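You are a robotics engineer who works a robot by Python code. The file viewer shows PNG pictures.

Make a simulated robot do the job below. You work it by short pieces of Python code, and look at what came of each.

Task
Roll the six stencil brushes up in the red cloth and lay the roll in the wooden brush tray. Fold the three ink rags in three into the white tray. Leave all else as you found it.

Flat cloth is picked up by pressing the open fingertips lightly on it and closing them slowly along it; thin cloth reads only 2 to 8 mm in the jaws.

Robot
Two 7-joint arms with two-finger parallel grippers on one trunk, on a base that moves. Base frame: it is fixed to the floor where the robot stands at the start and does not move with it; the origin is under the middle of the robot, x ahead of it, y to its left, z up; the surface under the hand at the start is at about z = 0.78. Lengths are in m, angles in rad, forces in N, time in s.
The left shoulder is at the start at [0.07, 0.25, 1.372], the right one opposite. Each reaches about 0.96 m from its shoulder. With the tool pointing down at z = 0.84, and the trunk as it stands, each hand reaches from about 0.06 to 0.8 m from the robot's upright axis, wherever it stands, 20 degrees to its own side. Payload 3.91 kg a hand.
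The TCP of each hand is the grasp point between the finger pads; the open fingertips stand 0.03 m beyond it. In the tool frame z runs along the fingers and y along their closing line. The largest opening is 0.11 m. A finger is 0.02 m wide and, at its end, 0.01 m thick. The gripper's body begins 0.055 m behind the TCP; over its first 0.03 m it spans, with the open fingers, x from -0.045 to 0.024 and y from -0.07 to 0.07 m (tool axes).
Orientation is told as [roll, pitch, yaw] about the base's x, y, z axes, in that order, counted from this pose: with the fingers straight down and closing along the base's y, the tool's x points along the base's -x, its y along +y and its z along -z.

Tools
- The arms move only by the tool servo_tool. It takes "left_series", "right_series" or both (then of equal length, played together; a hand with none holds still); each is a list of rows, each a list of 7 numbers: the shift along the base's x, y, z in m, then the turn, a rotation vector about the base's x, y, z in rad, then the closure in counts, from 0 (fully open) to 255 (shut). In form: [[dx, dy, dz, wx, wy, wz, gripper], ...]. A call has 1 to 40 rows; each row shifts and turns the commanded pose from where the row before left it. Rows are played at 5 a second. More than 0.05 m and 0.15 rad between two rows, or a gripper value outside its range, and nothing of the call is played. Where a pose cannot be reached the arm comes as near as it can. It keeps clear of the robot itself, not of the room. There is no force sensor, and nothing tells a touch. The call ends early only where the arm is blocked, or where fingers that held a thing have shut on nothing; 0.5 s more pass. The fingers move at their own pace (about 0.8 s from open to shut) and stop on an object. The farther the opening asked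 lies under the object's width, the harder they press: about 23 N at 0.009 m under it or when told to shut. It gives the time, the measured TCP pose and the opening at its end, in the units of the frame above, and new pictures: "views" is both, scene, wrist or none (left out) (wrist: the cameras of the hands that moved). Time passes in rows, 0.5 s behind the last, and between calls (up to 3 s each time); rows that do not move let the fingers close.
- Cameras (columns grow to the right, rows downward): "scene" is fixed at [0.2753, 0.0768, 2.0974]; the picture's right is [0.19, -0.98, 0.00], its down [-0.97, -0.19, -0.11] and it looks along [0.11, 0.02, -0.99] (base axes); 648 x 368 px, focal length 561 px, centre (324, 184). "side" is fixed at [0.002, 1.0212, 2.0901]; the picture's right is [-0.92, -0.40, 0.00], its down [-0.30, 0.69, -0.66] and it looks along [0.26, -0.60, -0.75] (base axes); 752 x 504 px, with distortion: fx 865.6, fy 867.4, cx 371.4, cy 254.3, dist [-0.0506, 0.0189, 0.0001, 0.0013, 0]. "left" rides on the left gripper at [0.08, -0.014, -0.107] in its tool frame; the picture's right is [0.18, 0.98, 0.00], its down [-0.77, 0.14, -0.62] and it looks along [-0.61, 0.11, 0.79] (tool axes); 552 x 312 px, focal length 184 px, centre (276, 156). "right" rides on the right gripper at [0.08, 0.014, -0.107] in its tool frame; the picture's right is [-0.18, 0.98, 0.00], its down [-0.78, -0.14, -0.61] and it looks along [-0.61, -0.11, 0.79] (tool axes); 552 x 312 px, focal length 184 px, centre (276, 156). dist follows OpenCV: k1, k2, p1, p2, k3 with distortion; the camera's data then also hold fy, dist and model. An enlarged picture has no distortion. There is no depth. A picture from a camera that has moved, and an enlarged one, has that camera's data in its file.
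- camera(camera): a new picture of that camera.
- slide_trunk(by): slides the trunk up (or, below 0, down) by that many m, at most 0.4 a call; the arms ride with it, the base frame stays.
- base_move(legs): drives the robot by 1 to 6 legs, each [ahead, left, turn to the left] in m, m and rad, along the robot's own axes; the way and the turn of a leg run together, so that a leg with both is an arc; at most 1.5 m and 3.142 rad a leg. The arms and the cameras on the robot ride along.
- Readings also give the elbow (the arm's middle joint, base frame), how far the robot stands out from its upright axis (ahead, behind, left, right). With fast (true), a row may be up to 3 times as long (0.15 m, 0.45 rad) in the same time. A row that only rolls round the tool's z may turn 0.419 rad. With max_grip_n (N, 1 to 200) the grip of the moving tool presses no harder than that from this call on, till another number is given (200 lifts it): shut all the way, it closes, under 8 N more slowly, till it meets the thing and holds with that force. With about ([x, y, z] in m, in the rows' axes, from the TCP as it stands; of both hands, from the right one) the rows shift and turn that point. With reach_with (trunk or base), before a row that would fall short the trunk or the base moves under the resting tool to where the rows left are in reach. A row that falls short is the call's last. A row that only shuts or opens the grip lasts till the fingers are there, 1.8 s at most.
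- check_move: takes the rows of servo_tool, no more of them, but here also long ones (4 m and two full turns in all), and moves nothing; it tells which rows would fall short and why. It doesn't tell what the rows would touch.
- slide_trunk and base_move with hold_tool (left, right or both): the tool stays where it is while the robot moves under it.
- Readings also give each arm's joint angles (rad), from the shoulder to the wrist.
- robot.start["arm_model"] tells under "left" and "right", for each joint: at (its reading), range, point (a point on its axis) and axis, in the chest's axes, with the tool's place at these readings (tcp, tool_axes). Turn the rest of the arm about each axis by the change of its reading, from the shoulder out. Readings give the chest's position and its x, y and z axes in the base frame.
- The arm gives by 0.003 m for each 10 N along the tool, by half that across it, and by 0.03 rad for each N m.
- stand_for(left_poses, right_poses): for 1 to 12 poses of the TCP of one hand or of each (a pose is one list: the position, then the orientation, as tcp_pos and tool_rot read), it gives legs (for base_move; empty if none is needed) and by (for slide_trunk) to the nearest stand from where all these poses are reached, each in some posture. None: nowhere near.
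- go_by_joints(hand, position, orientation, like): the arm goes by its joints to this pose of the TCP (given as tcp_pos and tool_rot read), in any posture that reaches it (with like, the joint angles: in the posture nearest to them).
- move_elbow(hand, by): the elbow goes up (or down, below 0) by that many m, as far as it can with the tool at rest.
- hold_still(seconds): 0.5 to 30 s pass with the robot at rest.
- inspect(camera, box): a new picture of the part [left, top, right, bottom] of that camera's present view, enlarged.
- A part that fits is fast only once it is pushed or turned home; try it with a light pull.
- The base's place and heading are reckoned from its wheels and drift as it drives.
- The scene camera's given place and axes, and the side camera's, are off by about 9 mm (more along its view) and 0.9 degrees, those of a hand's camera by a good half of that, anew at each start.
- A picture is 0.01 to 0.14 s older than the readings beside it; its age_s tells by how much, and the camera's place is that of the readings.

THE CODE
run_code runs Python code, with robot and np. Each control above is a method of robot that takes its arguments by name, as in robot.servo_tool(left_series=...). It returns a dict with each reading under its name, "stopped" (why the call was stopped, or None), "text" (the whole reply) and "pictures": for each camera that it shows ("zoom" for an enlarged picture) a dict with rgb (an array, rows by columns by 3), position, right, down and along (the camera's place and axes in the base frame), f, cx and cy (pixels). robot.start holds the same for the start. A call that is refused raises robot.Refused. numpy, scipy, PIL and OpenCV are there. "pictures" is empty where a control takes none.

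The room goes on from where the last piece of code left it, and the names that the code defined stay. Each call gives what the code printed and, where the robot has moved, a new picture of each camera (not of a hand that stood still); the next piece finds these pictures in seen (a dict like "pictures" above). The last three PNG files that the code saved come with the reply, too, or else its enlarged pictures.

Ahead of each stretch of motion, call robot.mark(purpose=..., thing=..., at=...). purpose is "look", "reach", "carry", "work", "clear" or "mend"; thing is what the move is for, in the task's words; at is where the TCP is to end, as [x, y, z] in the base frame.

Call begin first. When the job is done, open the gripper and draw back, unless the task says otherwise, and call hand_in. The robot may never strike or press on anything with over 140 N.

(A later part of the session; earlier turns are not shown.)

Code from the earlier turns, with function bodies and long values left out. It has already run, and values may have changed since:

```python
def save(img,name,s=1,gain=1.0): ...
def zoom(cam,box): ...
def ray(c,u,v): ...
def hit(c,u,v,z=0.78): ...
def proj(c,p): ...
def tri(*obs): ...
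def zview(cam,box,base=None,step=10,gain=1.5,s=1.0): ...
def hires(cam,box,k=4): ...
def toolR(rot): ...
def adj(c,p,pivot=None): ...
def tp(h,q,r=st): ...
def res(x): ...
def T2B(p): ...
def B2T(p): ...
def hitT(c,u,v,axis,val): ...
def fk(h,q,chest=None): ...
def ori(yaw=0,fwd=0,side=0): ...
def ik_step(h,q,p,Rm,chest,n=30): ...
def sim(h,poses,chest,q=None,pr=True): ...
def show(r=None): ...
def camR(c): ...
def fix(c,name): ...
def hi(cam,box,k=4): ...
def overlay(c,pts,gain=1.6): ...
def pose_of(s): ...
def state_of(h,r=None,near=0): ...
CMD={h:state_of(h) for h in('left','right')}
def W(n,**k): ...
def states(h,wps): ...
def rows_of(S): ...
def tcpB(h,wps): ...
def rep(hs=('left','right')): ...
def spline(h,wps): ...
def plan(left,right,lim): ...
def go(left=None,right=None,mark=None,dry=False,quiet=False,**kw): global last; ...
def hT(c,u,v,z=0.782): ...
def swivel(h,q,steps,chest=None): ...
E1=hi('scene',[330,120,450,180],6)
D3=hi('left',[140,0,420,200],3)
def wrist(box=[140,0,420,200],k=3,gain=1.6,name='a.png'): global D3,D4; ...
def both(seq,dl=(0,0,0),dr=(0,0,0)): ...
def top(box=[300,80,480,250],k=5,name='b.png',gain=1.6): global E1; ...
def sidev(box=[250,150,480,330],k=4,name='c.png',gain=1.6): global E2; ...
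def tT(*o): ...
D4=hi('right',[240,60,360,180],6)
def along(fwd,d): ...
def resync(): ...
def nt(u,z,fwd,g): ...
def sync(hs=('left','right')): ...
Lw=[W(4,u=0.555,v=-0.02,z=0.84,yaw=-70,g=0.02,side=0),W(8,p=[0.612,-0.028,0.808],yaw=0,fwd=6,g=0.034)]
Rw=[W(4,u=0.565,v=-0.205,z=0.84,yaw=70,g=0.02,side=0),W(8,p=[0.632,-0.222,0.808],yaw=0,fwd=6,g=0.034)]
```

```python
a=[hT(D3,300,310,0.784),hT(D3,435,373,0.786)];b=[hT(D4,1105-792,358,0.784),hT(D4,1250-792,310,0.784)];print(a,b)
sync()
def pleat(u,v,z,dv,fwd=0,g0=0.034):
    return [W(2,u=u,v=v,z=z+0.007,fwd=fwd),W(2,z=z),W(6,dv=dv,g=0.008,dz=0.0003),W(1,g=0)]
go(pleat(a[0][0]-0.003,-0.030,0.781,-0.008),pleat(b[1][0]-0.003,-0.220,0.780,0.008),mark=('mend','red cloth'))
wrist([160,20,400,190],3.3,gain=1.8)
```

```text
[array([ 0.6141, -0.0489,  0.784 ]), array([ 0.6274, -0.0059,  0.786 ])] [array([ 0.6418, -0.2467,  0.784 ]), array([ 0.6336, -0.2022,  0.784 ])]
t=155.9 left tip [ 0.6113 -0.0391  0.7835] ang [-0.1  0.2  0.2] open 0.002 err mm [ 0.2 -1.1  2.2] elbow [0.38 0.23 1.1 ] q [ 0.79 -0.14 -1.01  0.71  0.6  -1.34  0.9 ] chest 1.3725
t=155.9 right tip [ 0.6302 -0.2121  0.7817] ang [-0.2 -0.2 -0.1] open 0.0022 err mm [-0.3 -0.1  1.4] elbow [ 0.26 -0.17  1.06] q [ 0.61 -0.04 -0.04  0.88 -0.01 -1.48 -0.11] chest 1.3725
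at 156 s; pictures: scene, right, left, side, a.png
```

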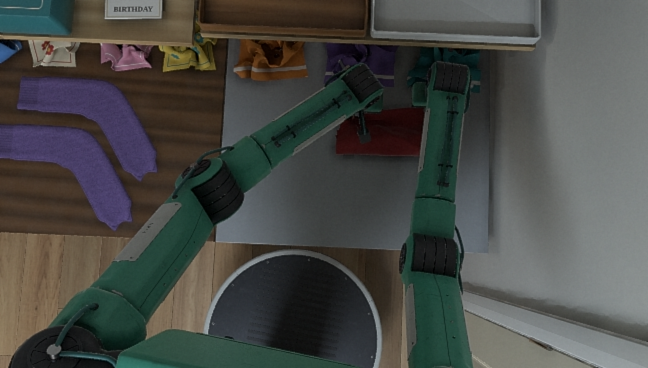

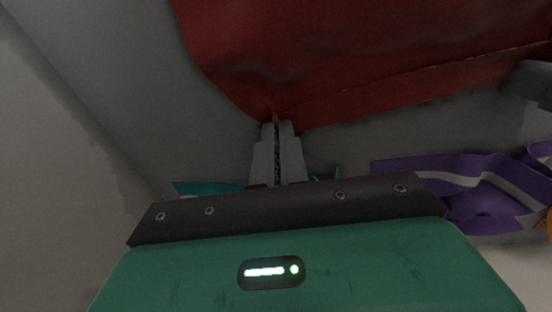

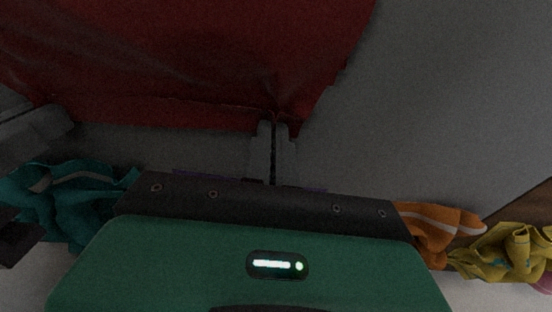

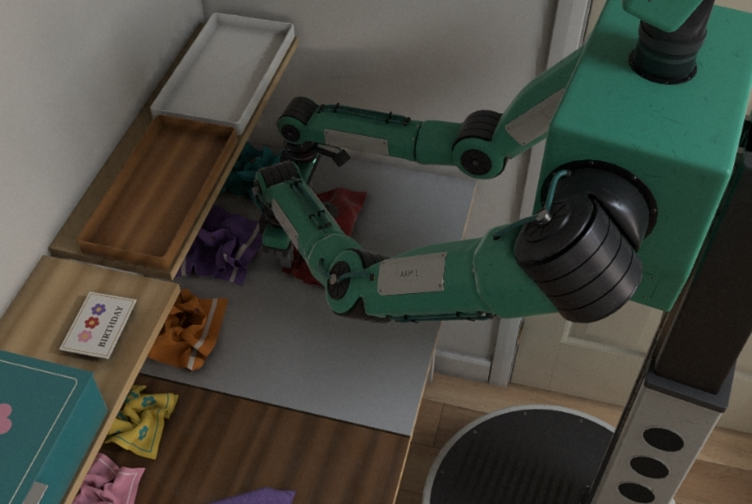

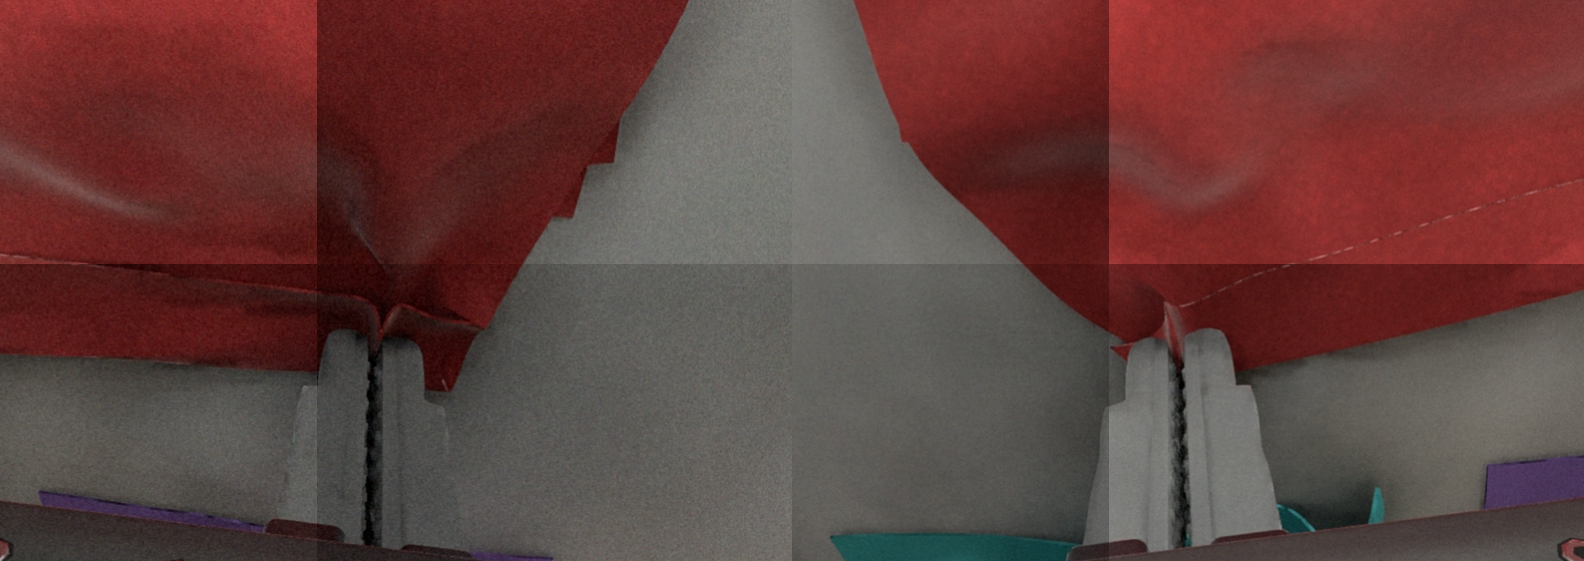

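```python
Lw=[W(3,u=0.595,z=0.828,fwd=8),W(3,u=0.54,z=0.862,fwd=15),W(3,u=0.47,z=0.858,fwd=22),W(3,u=0.422,z=0.82,fwd=28),W(2,u=0.402,z=0.795,fwd=30)]
Rw=[W(3,u=0.61,z=0.832,fwd=8),W(3,u=0.545,z=0.872,fwd=15),W(3,u=0.462,z=0.866,fwd=22),W(3,u=0.408,z=0.824,fwd=28),W(2,u=0.386,z=0.795,fwd=30)]
go(Lw,Rw,mark=('mend','red cloth'))
wrist([100,60,450,220],2.3,gain=1.8);top([300,100,480,230],5);sidev([270,160,450,330],5,gain=2)
```

```text
t=159.1 left tip [ 0.401  -0.0383  0.796 ] ang [ 0.1 29.9 -0.1] open 0.002 err mm [-1.  -0.3  1. ] elbow [0.28 0.33 1.01] q [ 0.46  0.08 -1.43  1.56 -0.06 -1.55  1.58] chest 1.3715
t=159.1 right tip [ 0.3846 -0.2121  0.7959] ang [-0.  29.8 -0. ] open 0.0022 err mm [-1.4 -0.1  0.9] elbow [-0.09 -0.12  0.99] q [-0.32 -0.    0.08  1.95  0.15 -1.12 -0.26] chest 1.3715
at 159 s; pictures: scene, right, left, side, a.png, b.png, c.png
```

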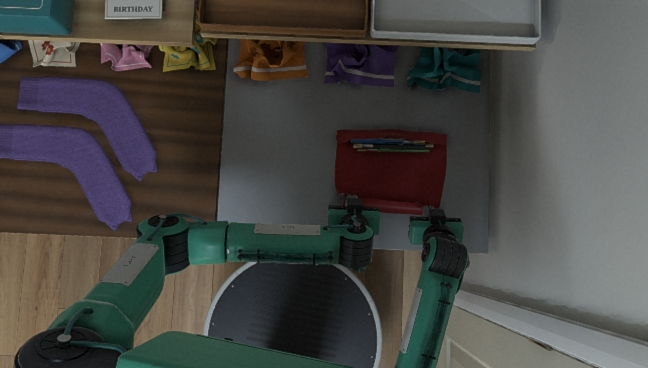

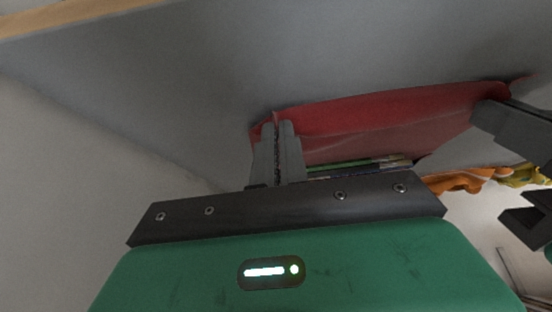

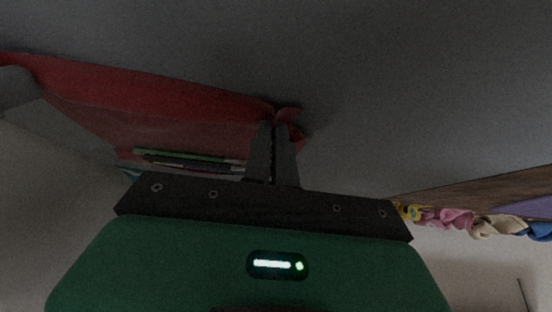

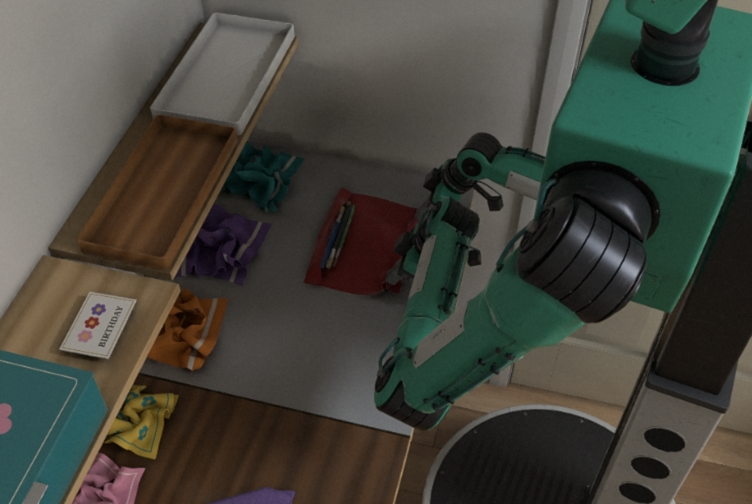

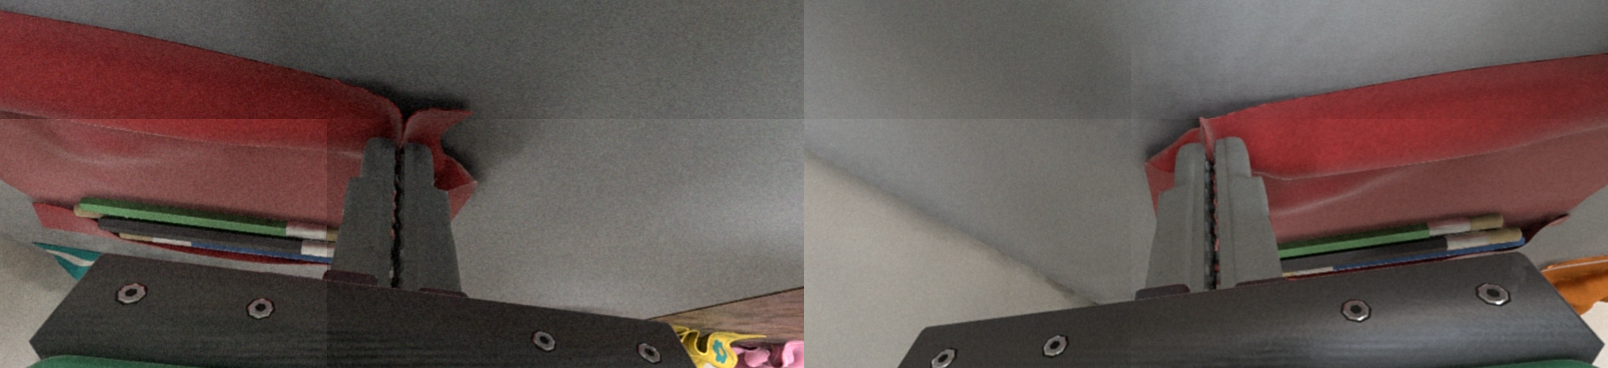

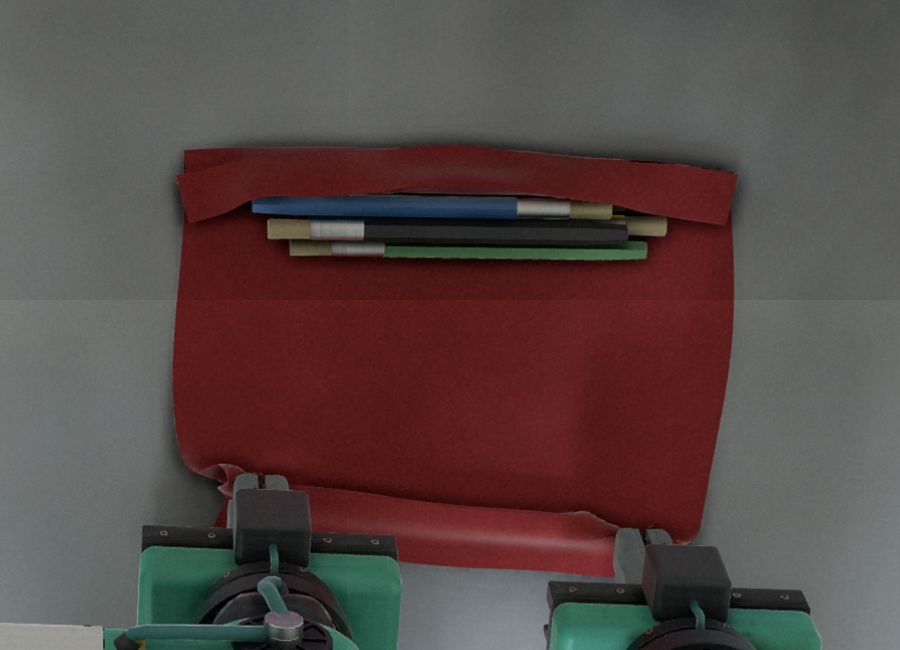

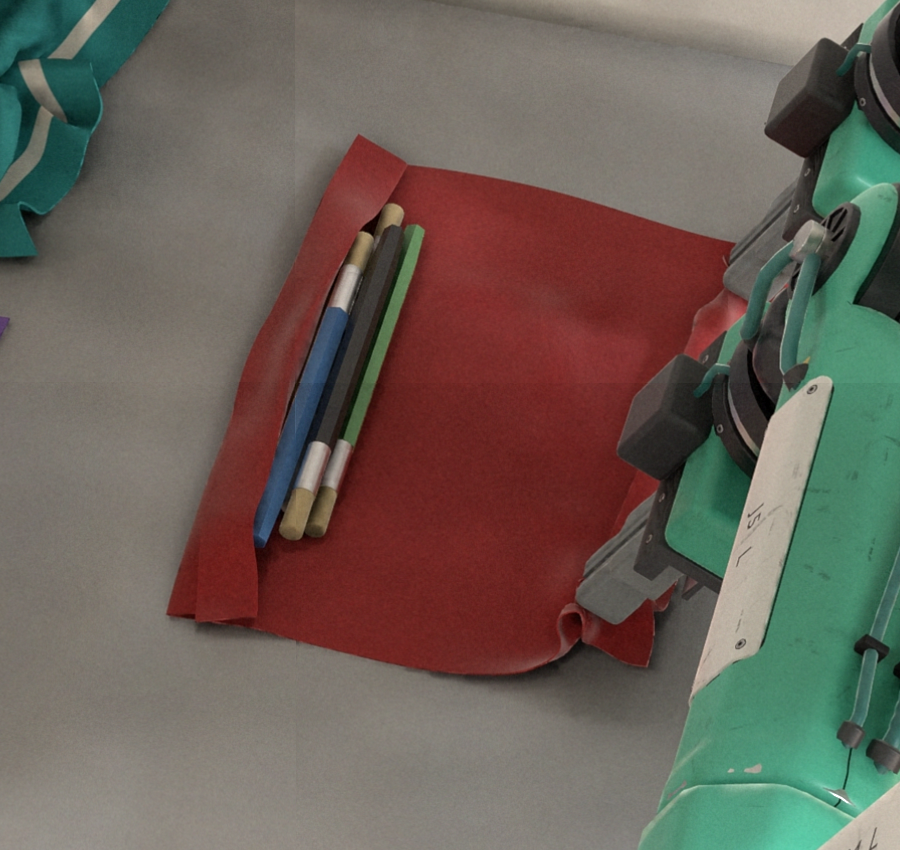

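```python
Lw=[W(3,u=0.386,z=0.793,fwd=40),W(1,g=0.03),W(3,u=0.375,z=0.83,fwd=30)]
Rw=[W(3,u=0.372,z=0.793,fwd=40),W(1,g=0.03),W(3,u=0.365,z=0.83,fwd=30)]
go(Lw,Rw,mark=('mend','red cloth'))
top([300,100,480,250],5);sidev([290,170,400,310],6,gain=2.2)
```

```text
t=161.2 left tip [ 0.3741 -0.0384  0.831 ] ang [-0. 30. -0.] open 0.03 err mm [-0.9 -0.4  1. ] elbow [0.27 0.33 1.01] q [ 0.44  0.08 -1.44  1.67 -0.08 -1.67  1.58] chest 1.3723
t=161.2 right tip [ 0.3641 -0.2117  0.8303] ang [ 0.  30.  -0.2] open 0.0302 err mm [-0.9  0.3  0.3] elbow [-0.11 -0.12  0.99] q [-0.37  0.    0.08  2.08  0.15 -1.19 -0.25] chest 1.3723
at 161 s; pictures: scene, right, left, side, b.png, c.png
```

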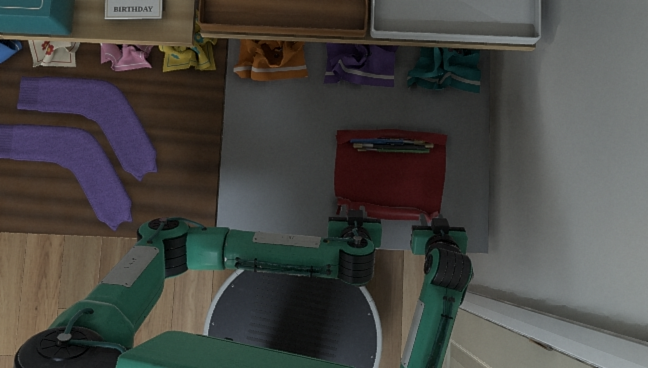

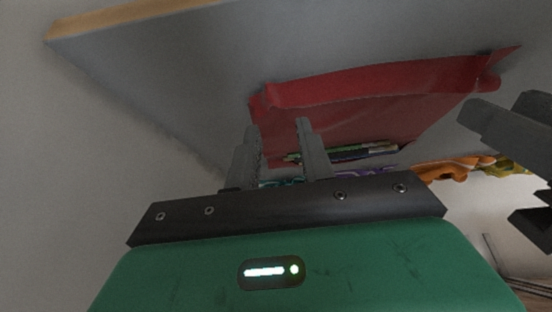

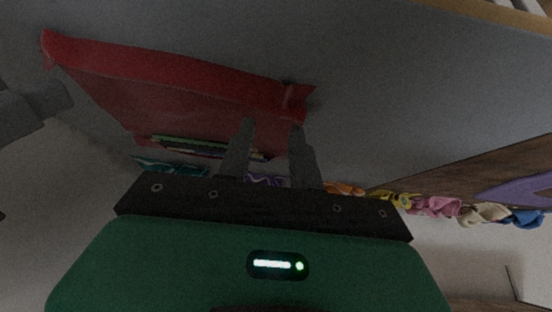

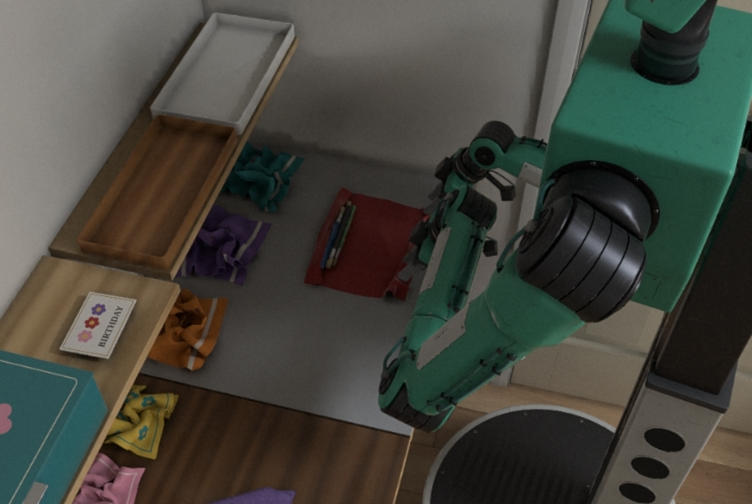

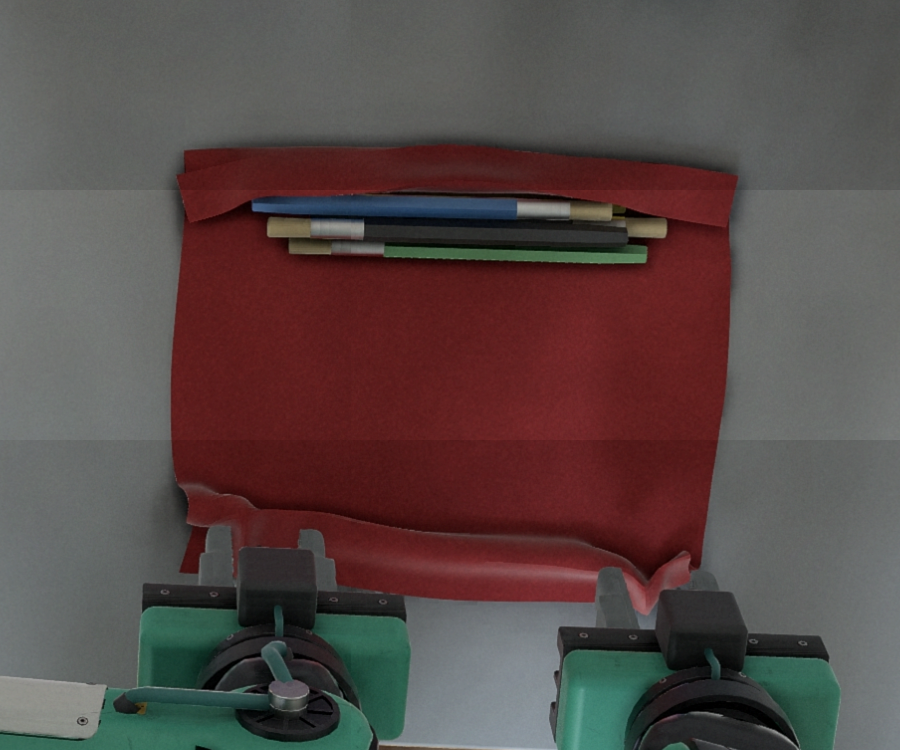

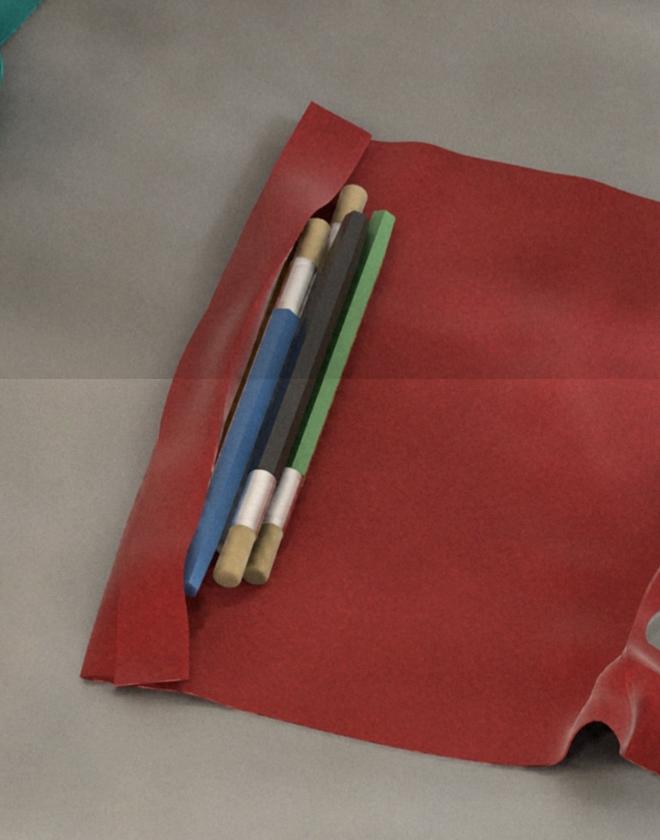

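```python
wrist([180,20,400,160],3.6,gain=2.0)
sidev([370,200,460,320],6,gain=2.2)
for n,uv in dict(cL=(180,572),e1=(340,590),e2=(450,600),e3=(590,602),e4=(645,613),cR=(692,552),ridge=(450,533),green=(470,261),fold=(450,147)).items(): print(n,hT(E1,*uv,0.783))
```

```text
cL [ 0.3659 -0.0002  0.783 ]
e1 [ 0.3602 -0.0752  0.783 ]
e2 [ 0.3575 -0.1266  0.783 ]
e3 [ 0.3589 -0.1919  0.783 ]
e4 [ 0.3548 -0.2177  0.783 ]
cR [ 0.3841 -0.2392  0.783 ]
ridge [ 0.3888 -0.1259  0.783 ]
green [ 0.5183 -0.1324  0.783 ]
fold [ 0.573  -0.1217  0.783 ]
at 161 s; pictures: a.png, c.png
```

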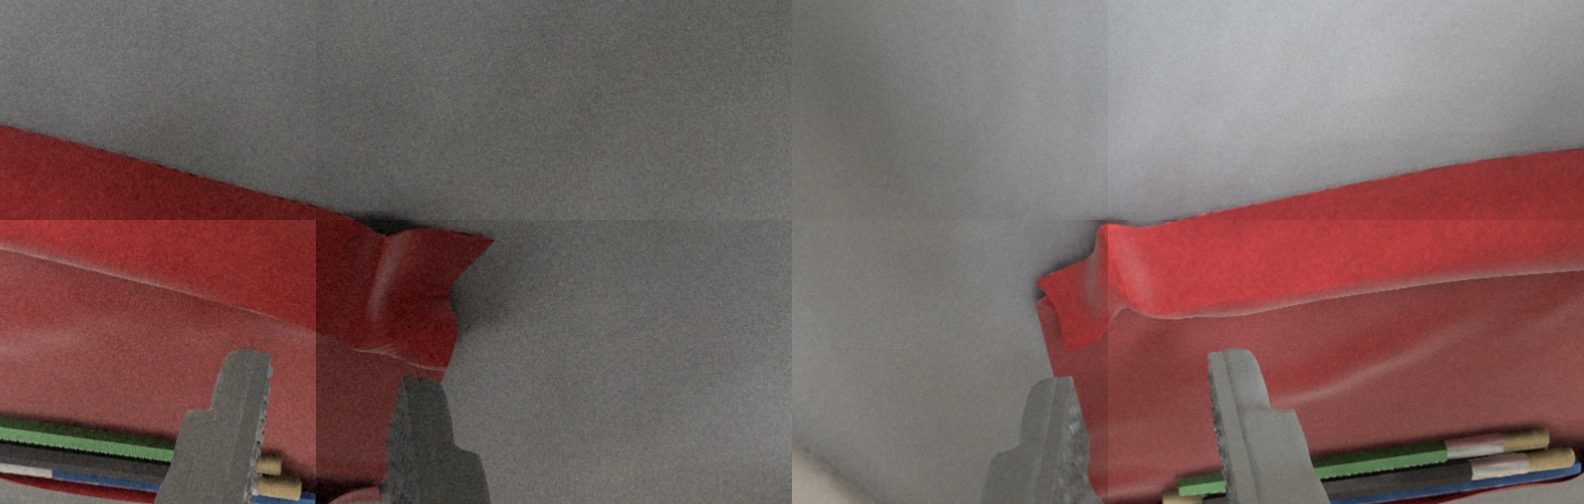

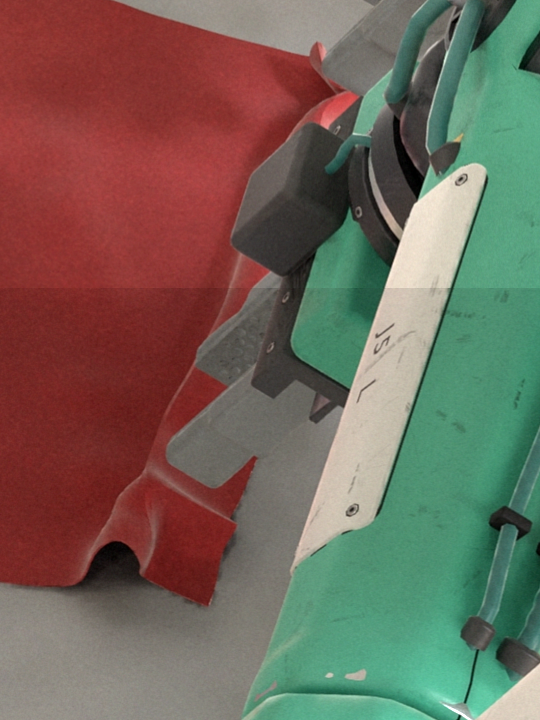

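```python
a=[hT(D3,250,193,0.783),hT(D3,440,232,0.783)];b=[hT(D4,1140-792,227,0.782),hT(D4,1280-792,199,0.782)];print(a,b)
sync()
uL=(a[0][0]+a[1][0])/2;uR=(b[0][0]+b[1][0])/2
go(pleat(uL+0.014,-0.036,0.7830,-0.008,fwd=15),pleat(uR+0.014,-0.208,0.7818,0.008,fwd=15),mark=('reach','red cloth'))
wrist([180,20,400,160],3.6,gain=2.0);top([300,100,480,250],5)
```

```text
[array([ 0.3642, -0.065 ,  0.783 ]), array([ 0.3655, -0.0158,  0.783 ])] [array([ 0.3595, -0.2086,  0.782 ]), array([ 0.3587, -0.173 ,  0.782 ])]
t=169.3 left tip [ 0.3787 -0.0436  0.7858] ang [ 0.1 14.8 -0.3] open 0.0027 err mm [-0.2  0.4  2.5] elbow [0.28 0.33 1.01] q [ 0.44  0.06 -1.32  1.53  0.18 -1.56  1.47] chest 1.3714
t=169.3 right tip [ 0.374  -0.1998  0.7843] ang [ 0.1 14.8  0.1] open 0.0025 err mm [0.9 0.2 2.2] elbow [-0.05 -0.13  0.98] q [-0.22 -0.01  0.03  1.9   0.05 -1.43 -0.2 ] chest 1.3714
at 169 s; pictures: scene, right, left, side, a.png, b.png
```

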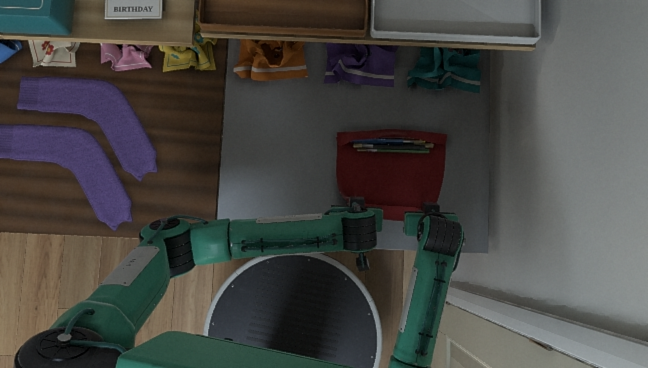

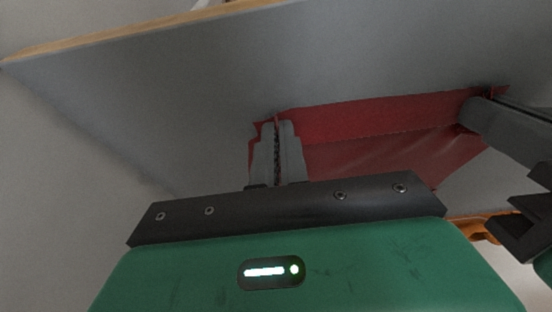

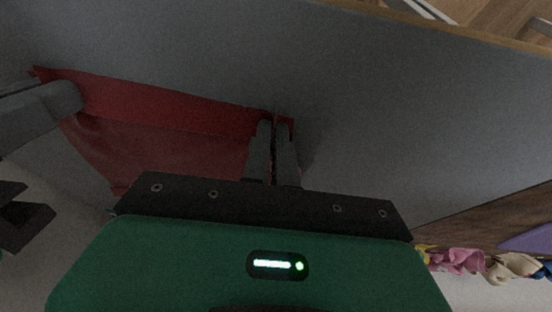

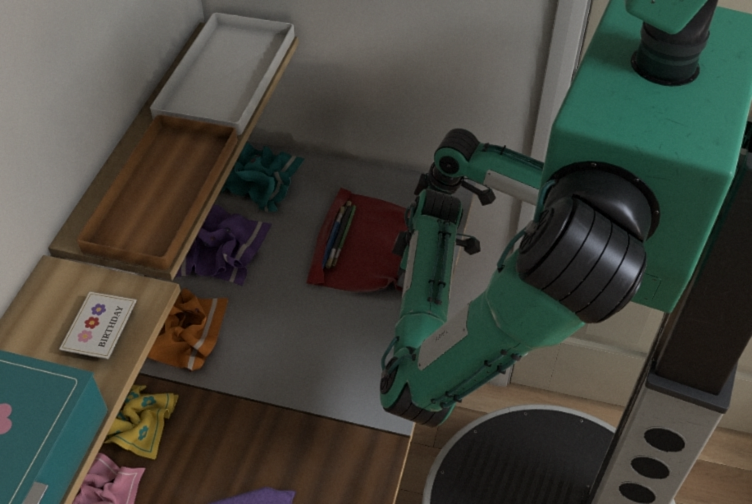

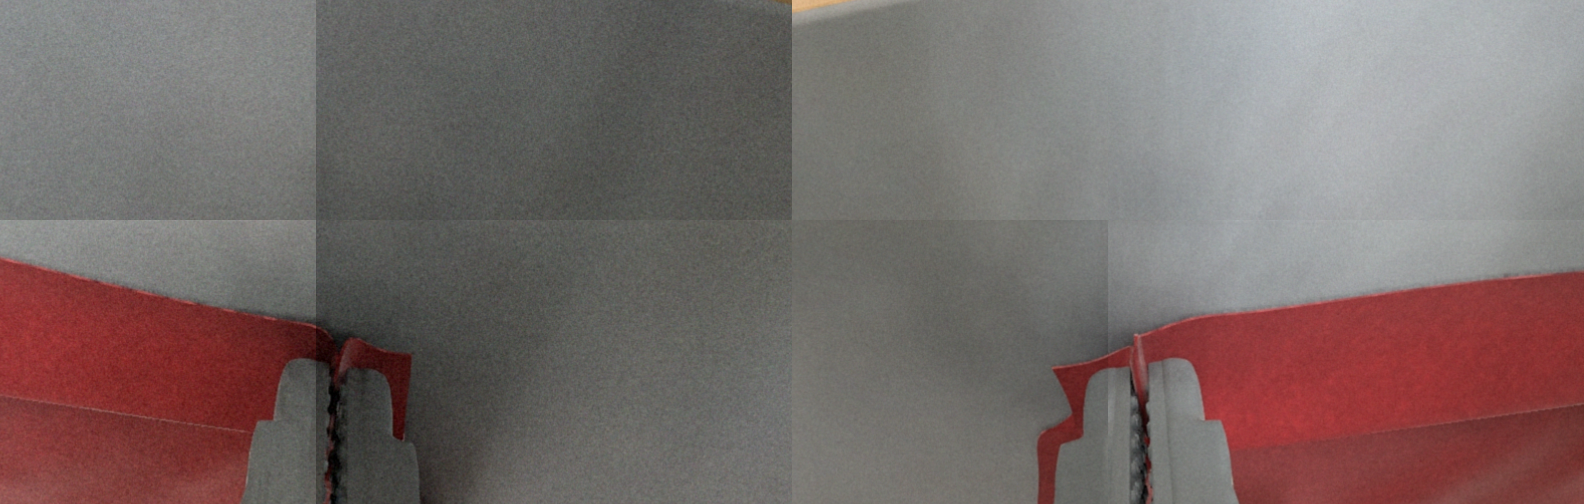

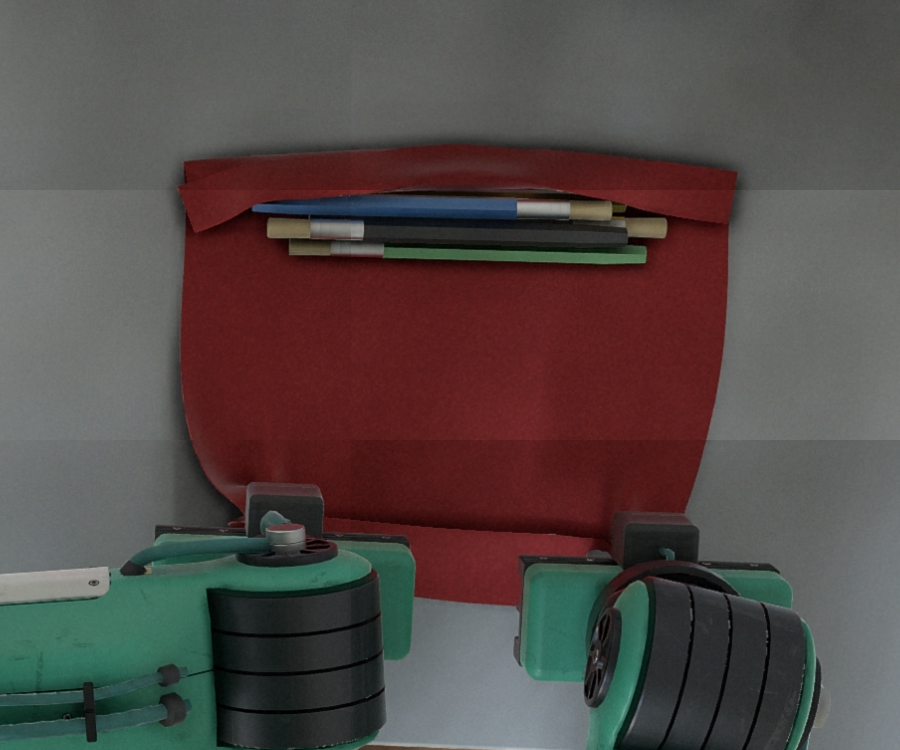

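```python
Lw=[W(2,z=0.80,du=-0.006),W(7,u=0.316,z=0.815)]
Rw=[W(2,z=0.80,du=-0.006),W(7,u=0.316,z=0.815)]
go(Lw,Rw,mark=('work','red cloth'))
wrist([140,40,440,200],2.6,gain=2.0);top([300,100,480,260],5)
```

```text
t=171.4 left tip [ 0.316  -0.0438  0.8151] ang [ 0.1 14.8 -0.2] open 0.0025 err mm [-0.   0.2  0.1] elbow [0.25 0.33 1.  ] q [ 0.38  0.05 -1.37  1.68  0.12 -1.69  1.54] chest 1.3718
t=171.4 right tip [ 0.3163 -0.2005  0.8158] ang [ 0.1 14.7  0.3] open 0.0025 err mm [ 0.3 -0.5  0.8] elbow [-0.1  -0.12  0.99] q [-0.36 -0.    0.05  2.09  0.08 -1.48 -0.22] chest 1.3718
at 172 s; pictures: scene, right, left, side, a.png, b.png
```

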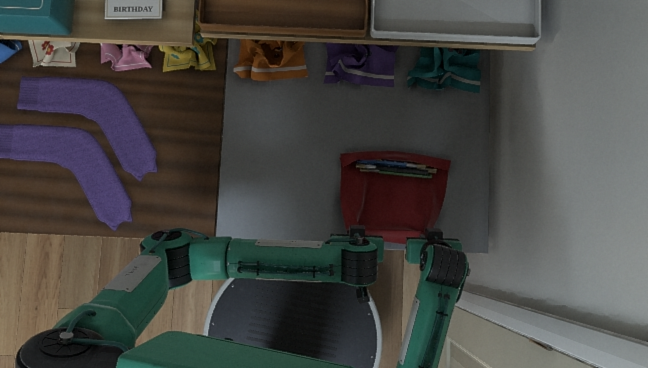

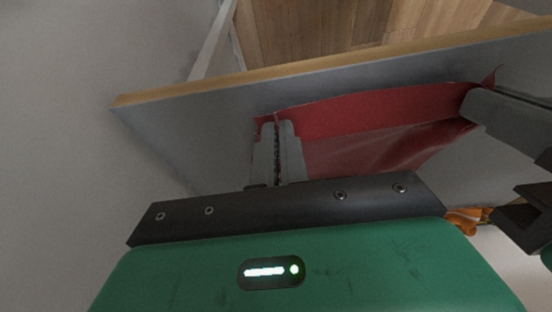

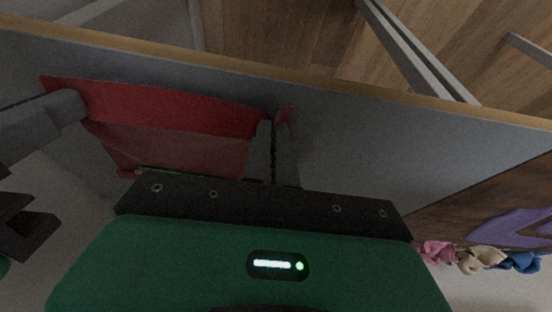

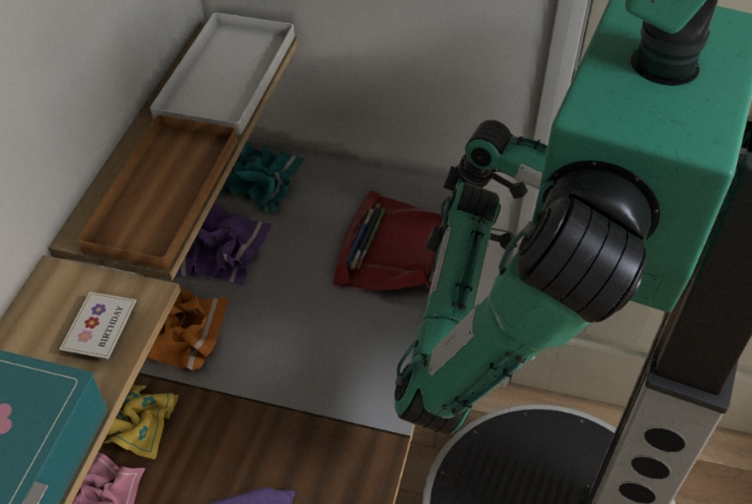

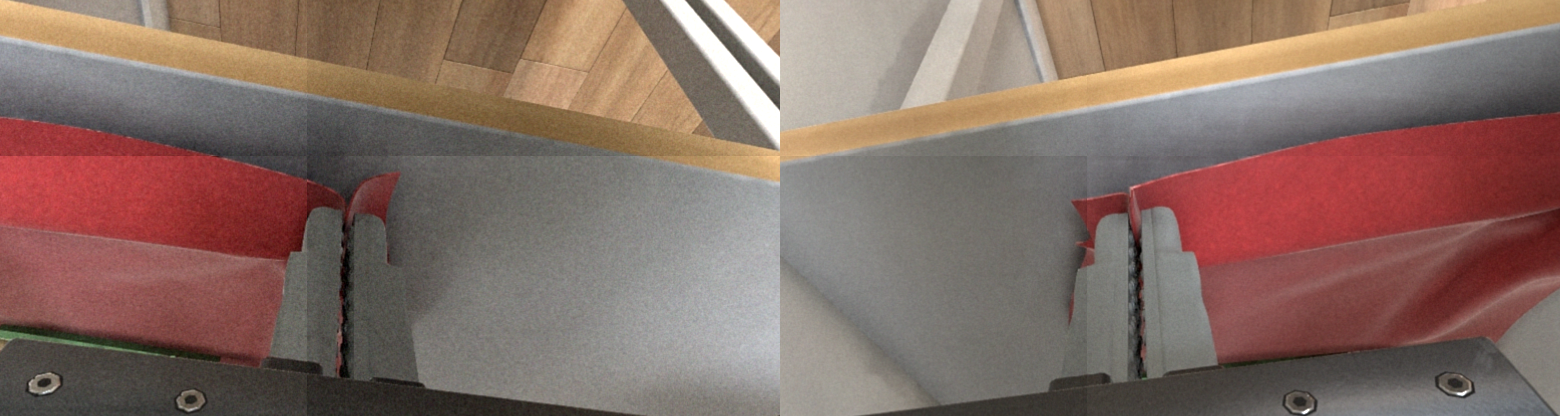

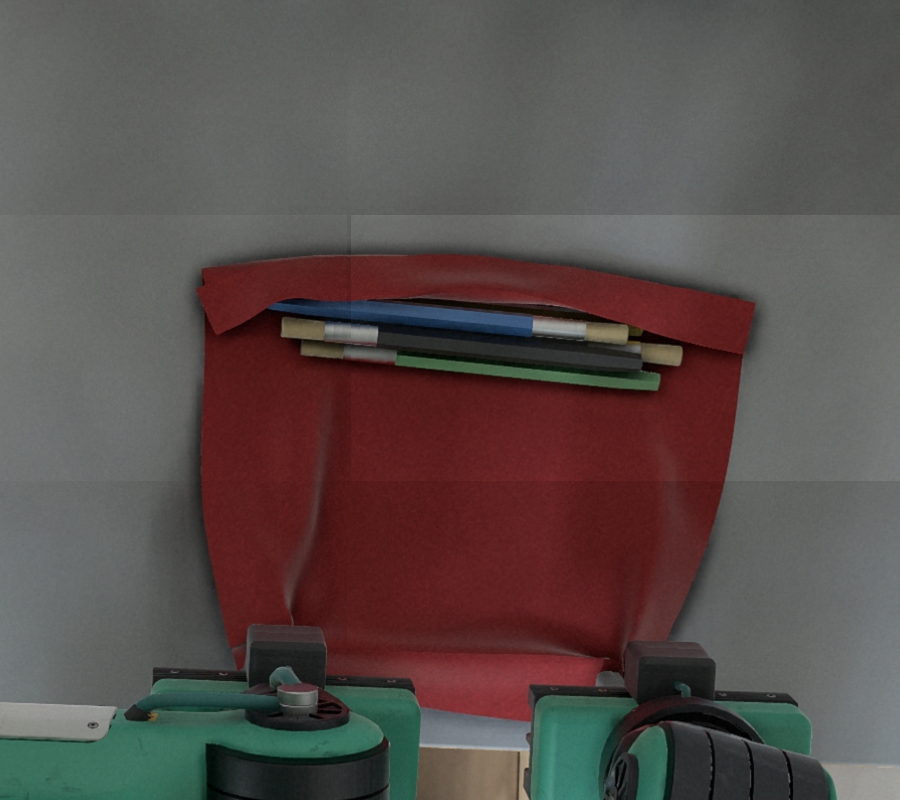

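```python
for n,uv in dict(gL=(330,358),gR=(630,390),foldL=(330,255),foldR=(630,275)).items(): print(n,hT(E1,*uv,0.787))
Lw=[W(3,u=0.345,z=0.868,fwd=15,v=-0.048),W(3,u=0.40,z=0.915),W(3,u=0.467,z=0.932,fwd=10,v=-0.054),W(3,u=0.53,z=0.919,fwd=8),W(3,u=0.576,z=0.884,fwd=5),W(3,u=0.602,z=0.835,fwd=0),W(3,u=0.597,z=0.792,fwd=-3)]
Rw=[W(3,u=0.343,z=0.865,fwd=15,v=-0.204),W(3,u=0.395,z=0.907),W(3,u=0.459,z=0.922,fwd=10,v=-0.21),W(3,u=0.52,z=0.909,fwd=8),W(3,u=0.563,z=0.876,fwd=5),W(3,u=0.586,z=0.83,fwd=0),W(3,u=0.581,z=0.791,fwd=-3)]
go(Lw,Rw,mark=('work','red cloth'))
wrist([100,0,460,180],2.2,gain=2.0);top([300,90,480,220],5)
```

```text
gL [ 0.4689 -0.0672  0.787 ]
gR [ 0.4589 -0.2084  0.787 ]
foldL [ 0.518  -0.0658  0.787 ]
foldR [ 0.5137 -0.2076  0.787 ]
t=176.2 left tip [ 0.5966 -0.0546  0.7911] ang [ 0.2 -2.9 -0. ] open 0.0025 err mm [-0.4 -0.6 -0.9] elbow [0.37 0.22 1.1 ] q [ 0.78 -0.18 -0.94  0.7   0.57 -1.4   0.89] chest 1.3717
t=176.2 right tip [ 0.581  -0.2096  0.7911] ang [ 0.2 -3.  -0.1] open 0.0025 err mm [0.  0.4 0.1] elbow [ 0.22 -0.16  1.03] q [ 0.48 -0.03 -0.04  1.11 -0.02 -1.64 -0.13] chest 1.3717
at 176 s; pictures: scene, right, left, side, a.png, b.png
```

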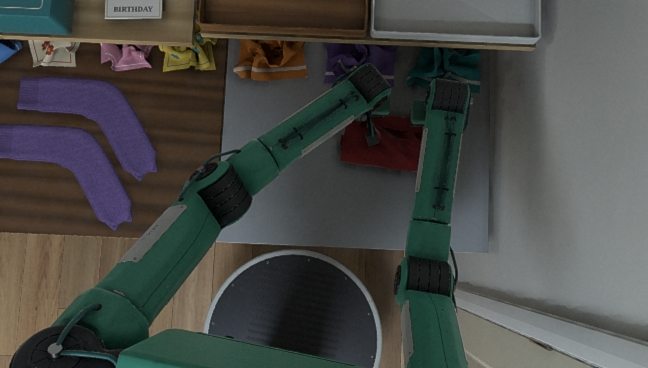

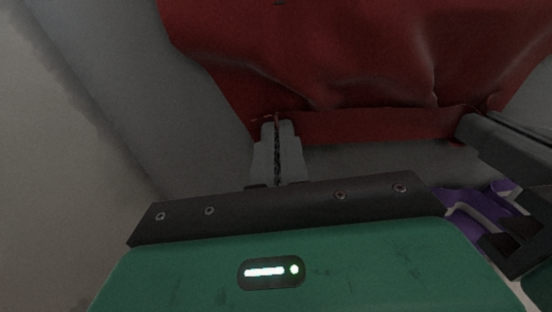

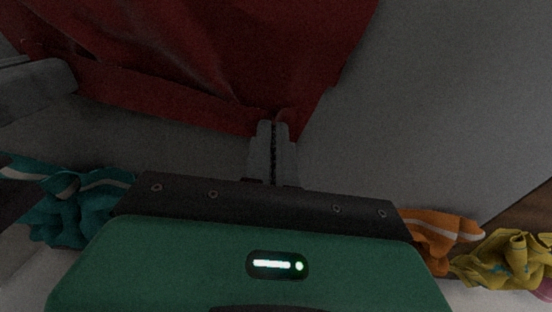

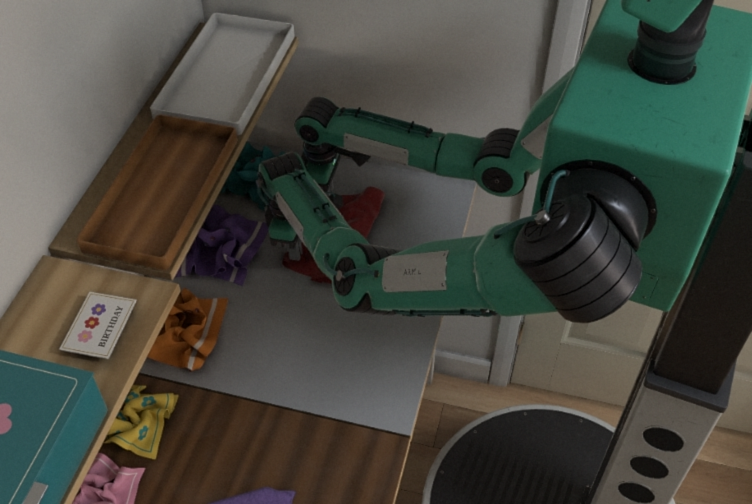

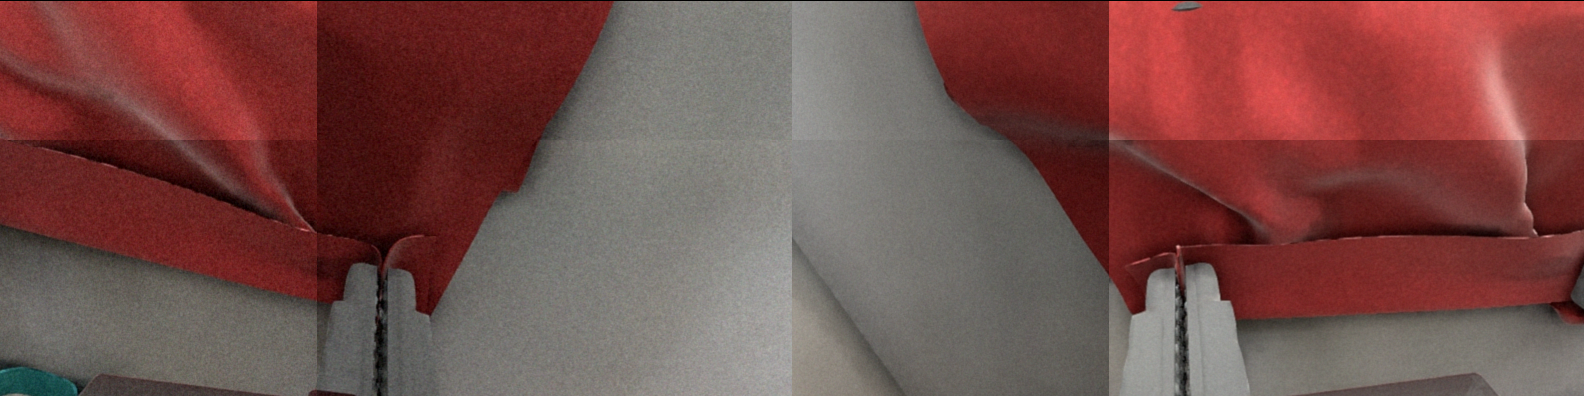

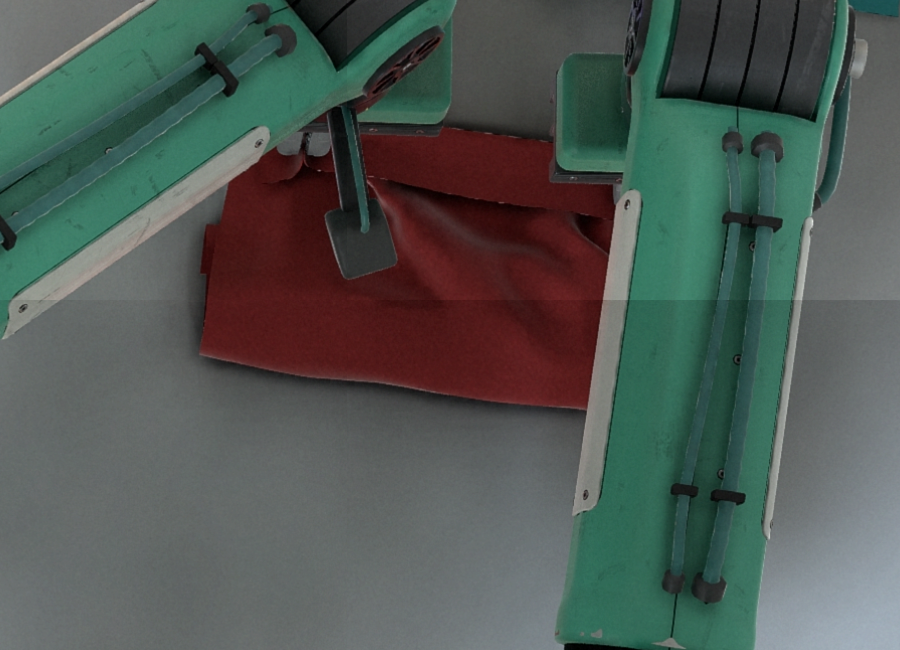

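```python
Lw=[W(3,u=0.58,z=0.835,fwd=3),W(3,u=0.52,z=0.875,fwd=12),W(3,u=0.44,z=0.872,fwd=20,v=-0.05),W(3,u=0.375,z=0.825,fwd=25),W(2,u=0.35,z=0.796,fwd=25)]
Rw=[W(3,u=0.566,z=0.833,fwd=3),W(3,u=0.508,z=0.872,fwd=12),W(3,u=0.432,z=0.868,fwd=20,v=-0.206),W(3,u=0.37,z=0.823,fwd=25),W(2,u=0.346,z=0.796,fwd=25)]
go(Lw,Rw,mark=('mend','red cloth'))
wrist([100,60,450,220],2.3,gain=1.8);top([300,100,480,250],5);sidev([290,170,450,320],5,gain=2)
```

```text
t=179.5 left tip [ 0.3491 -0.0497  0.7958] ang [ 0.2 24.9  0.2] open 0.0025 err mm [-0.9  0.3 -0.2] elbow [0.25 0.32 1.  ] q [ 0.38  0.04 -1.42  1.58 -0.05 -1.61  1.57] chest 1.372
t=179.5 right tip [ 0.3462 -0.206   0.7968] ang [ 0.1 24.9  0.1] open 0.0025 err mm [ 0.2 -0.   0.8] elbow [-0.11 -0.12  0.99] q [-0.38  0.01  0.06  2.01  0.13 -1.21 -0.24] chest 1.372
at 180 s; pictures: scene, right, left, side, a.png, b.png, c.png
```

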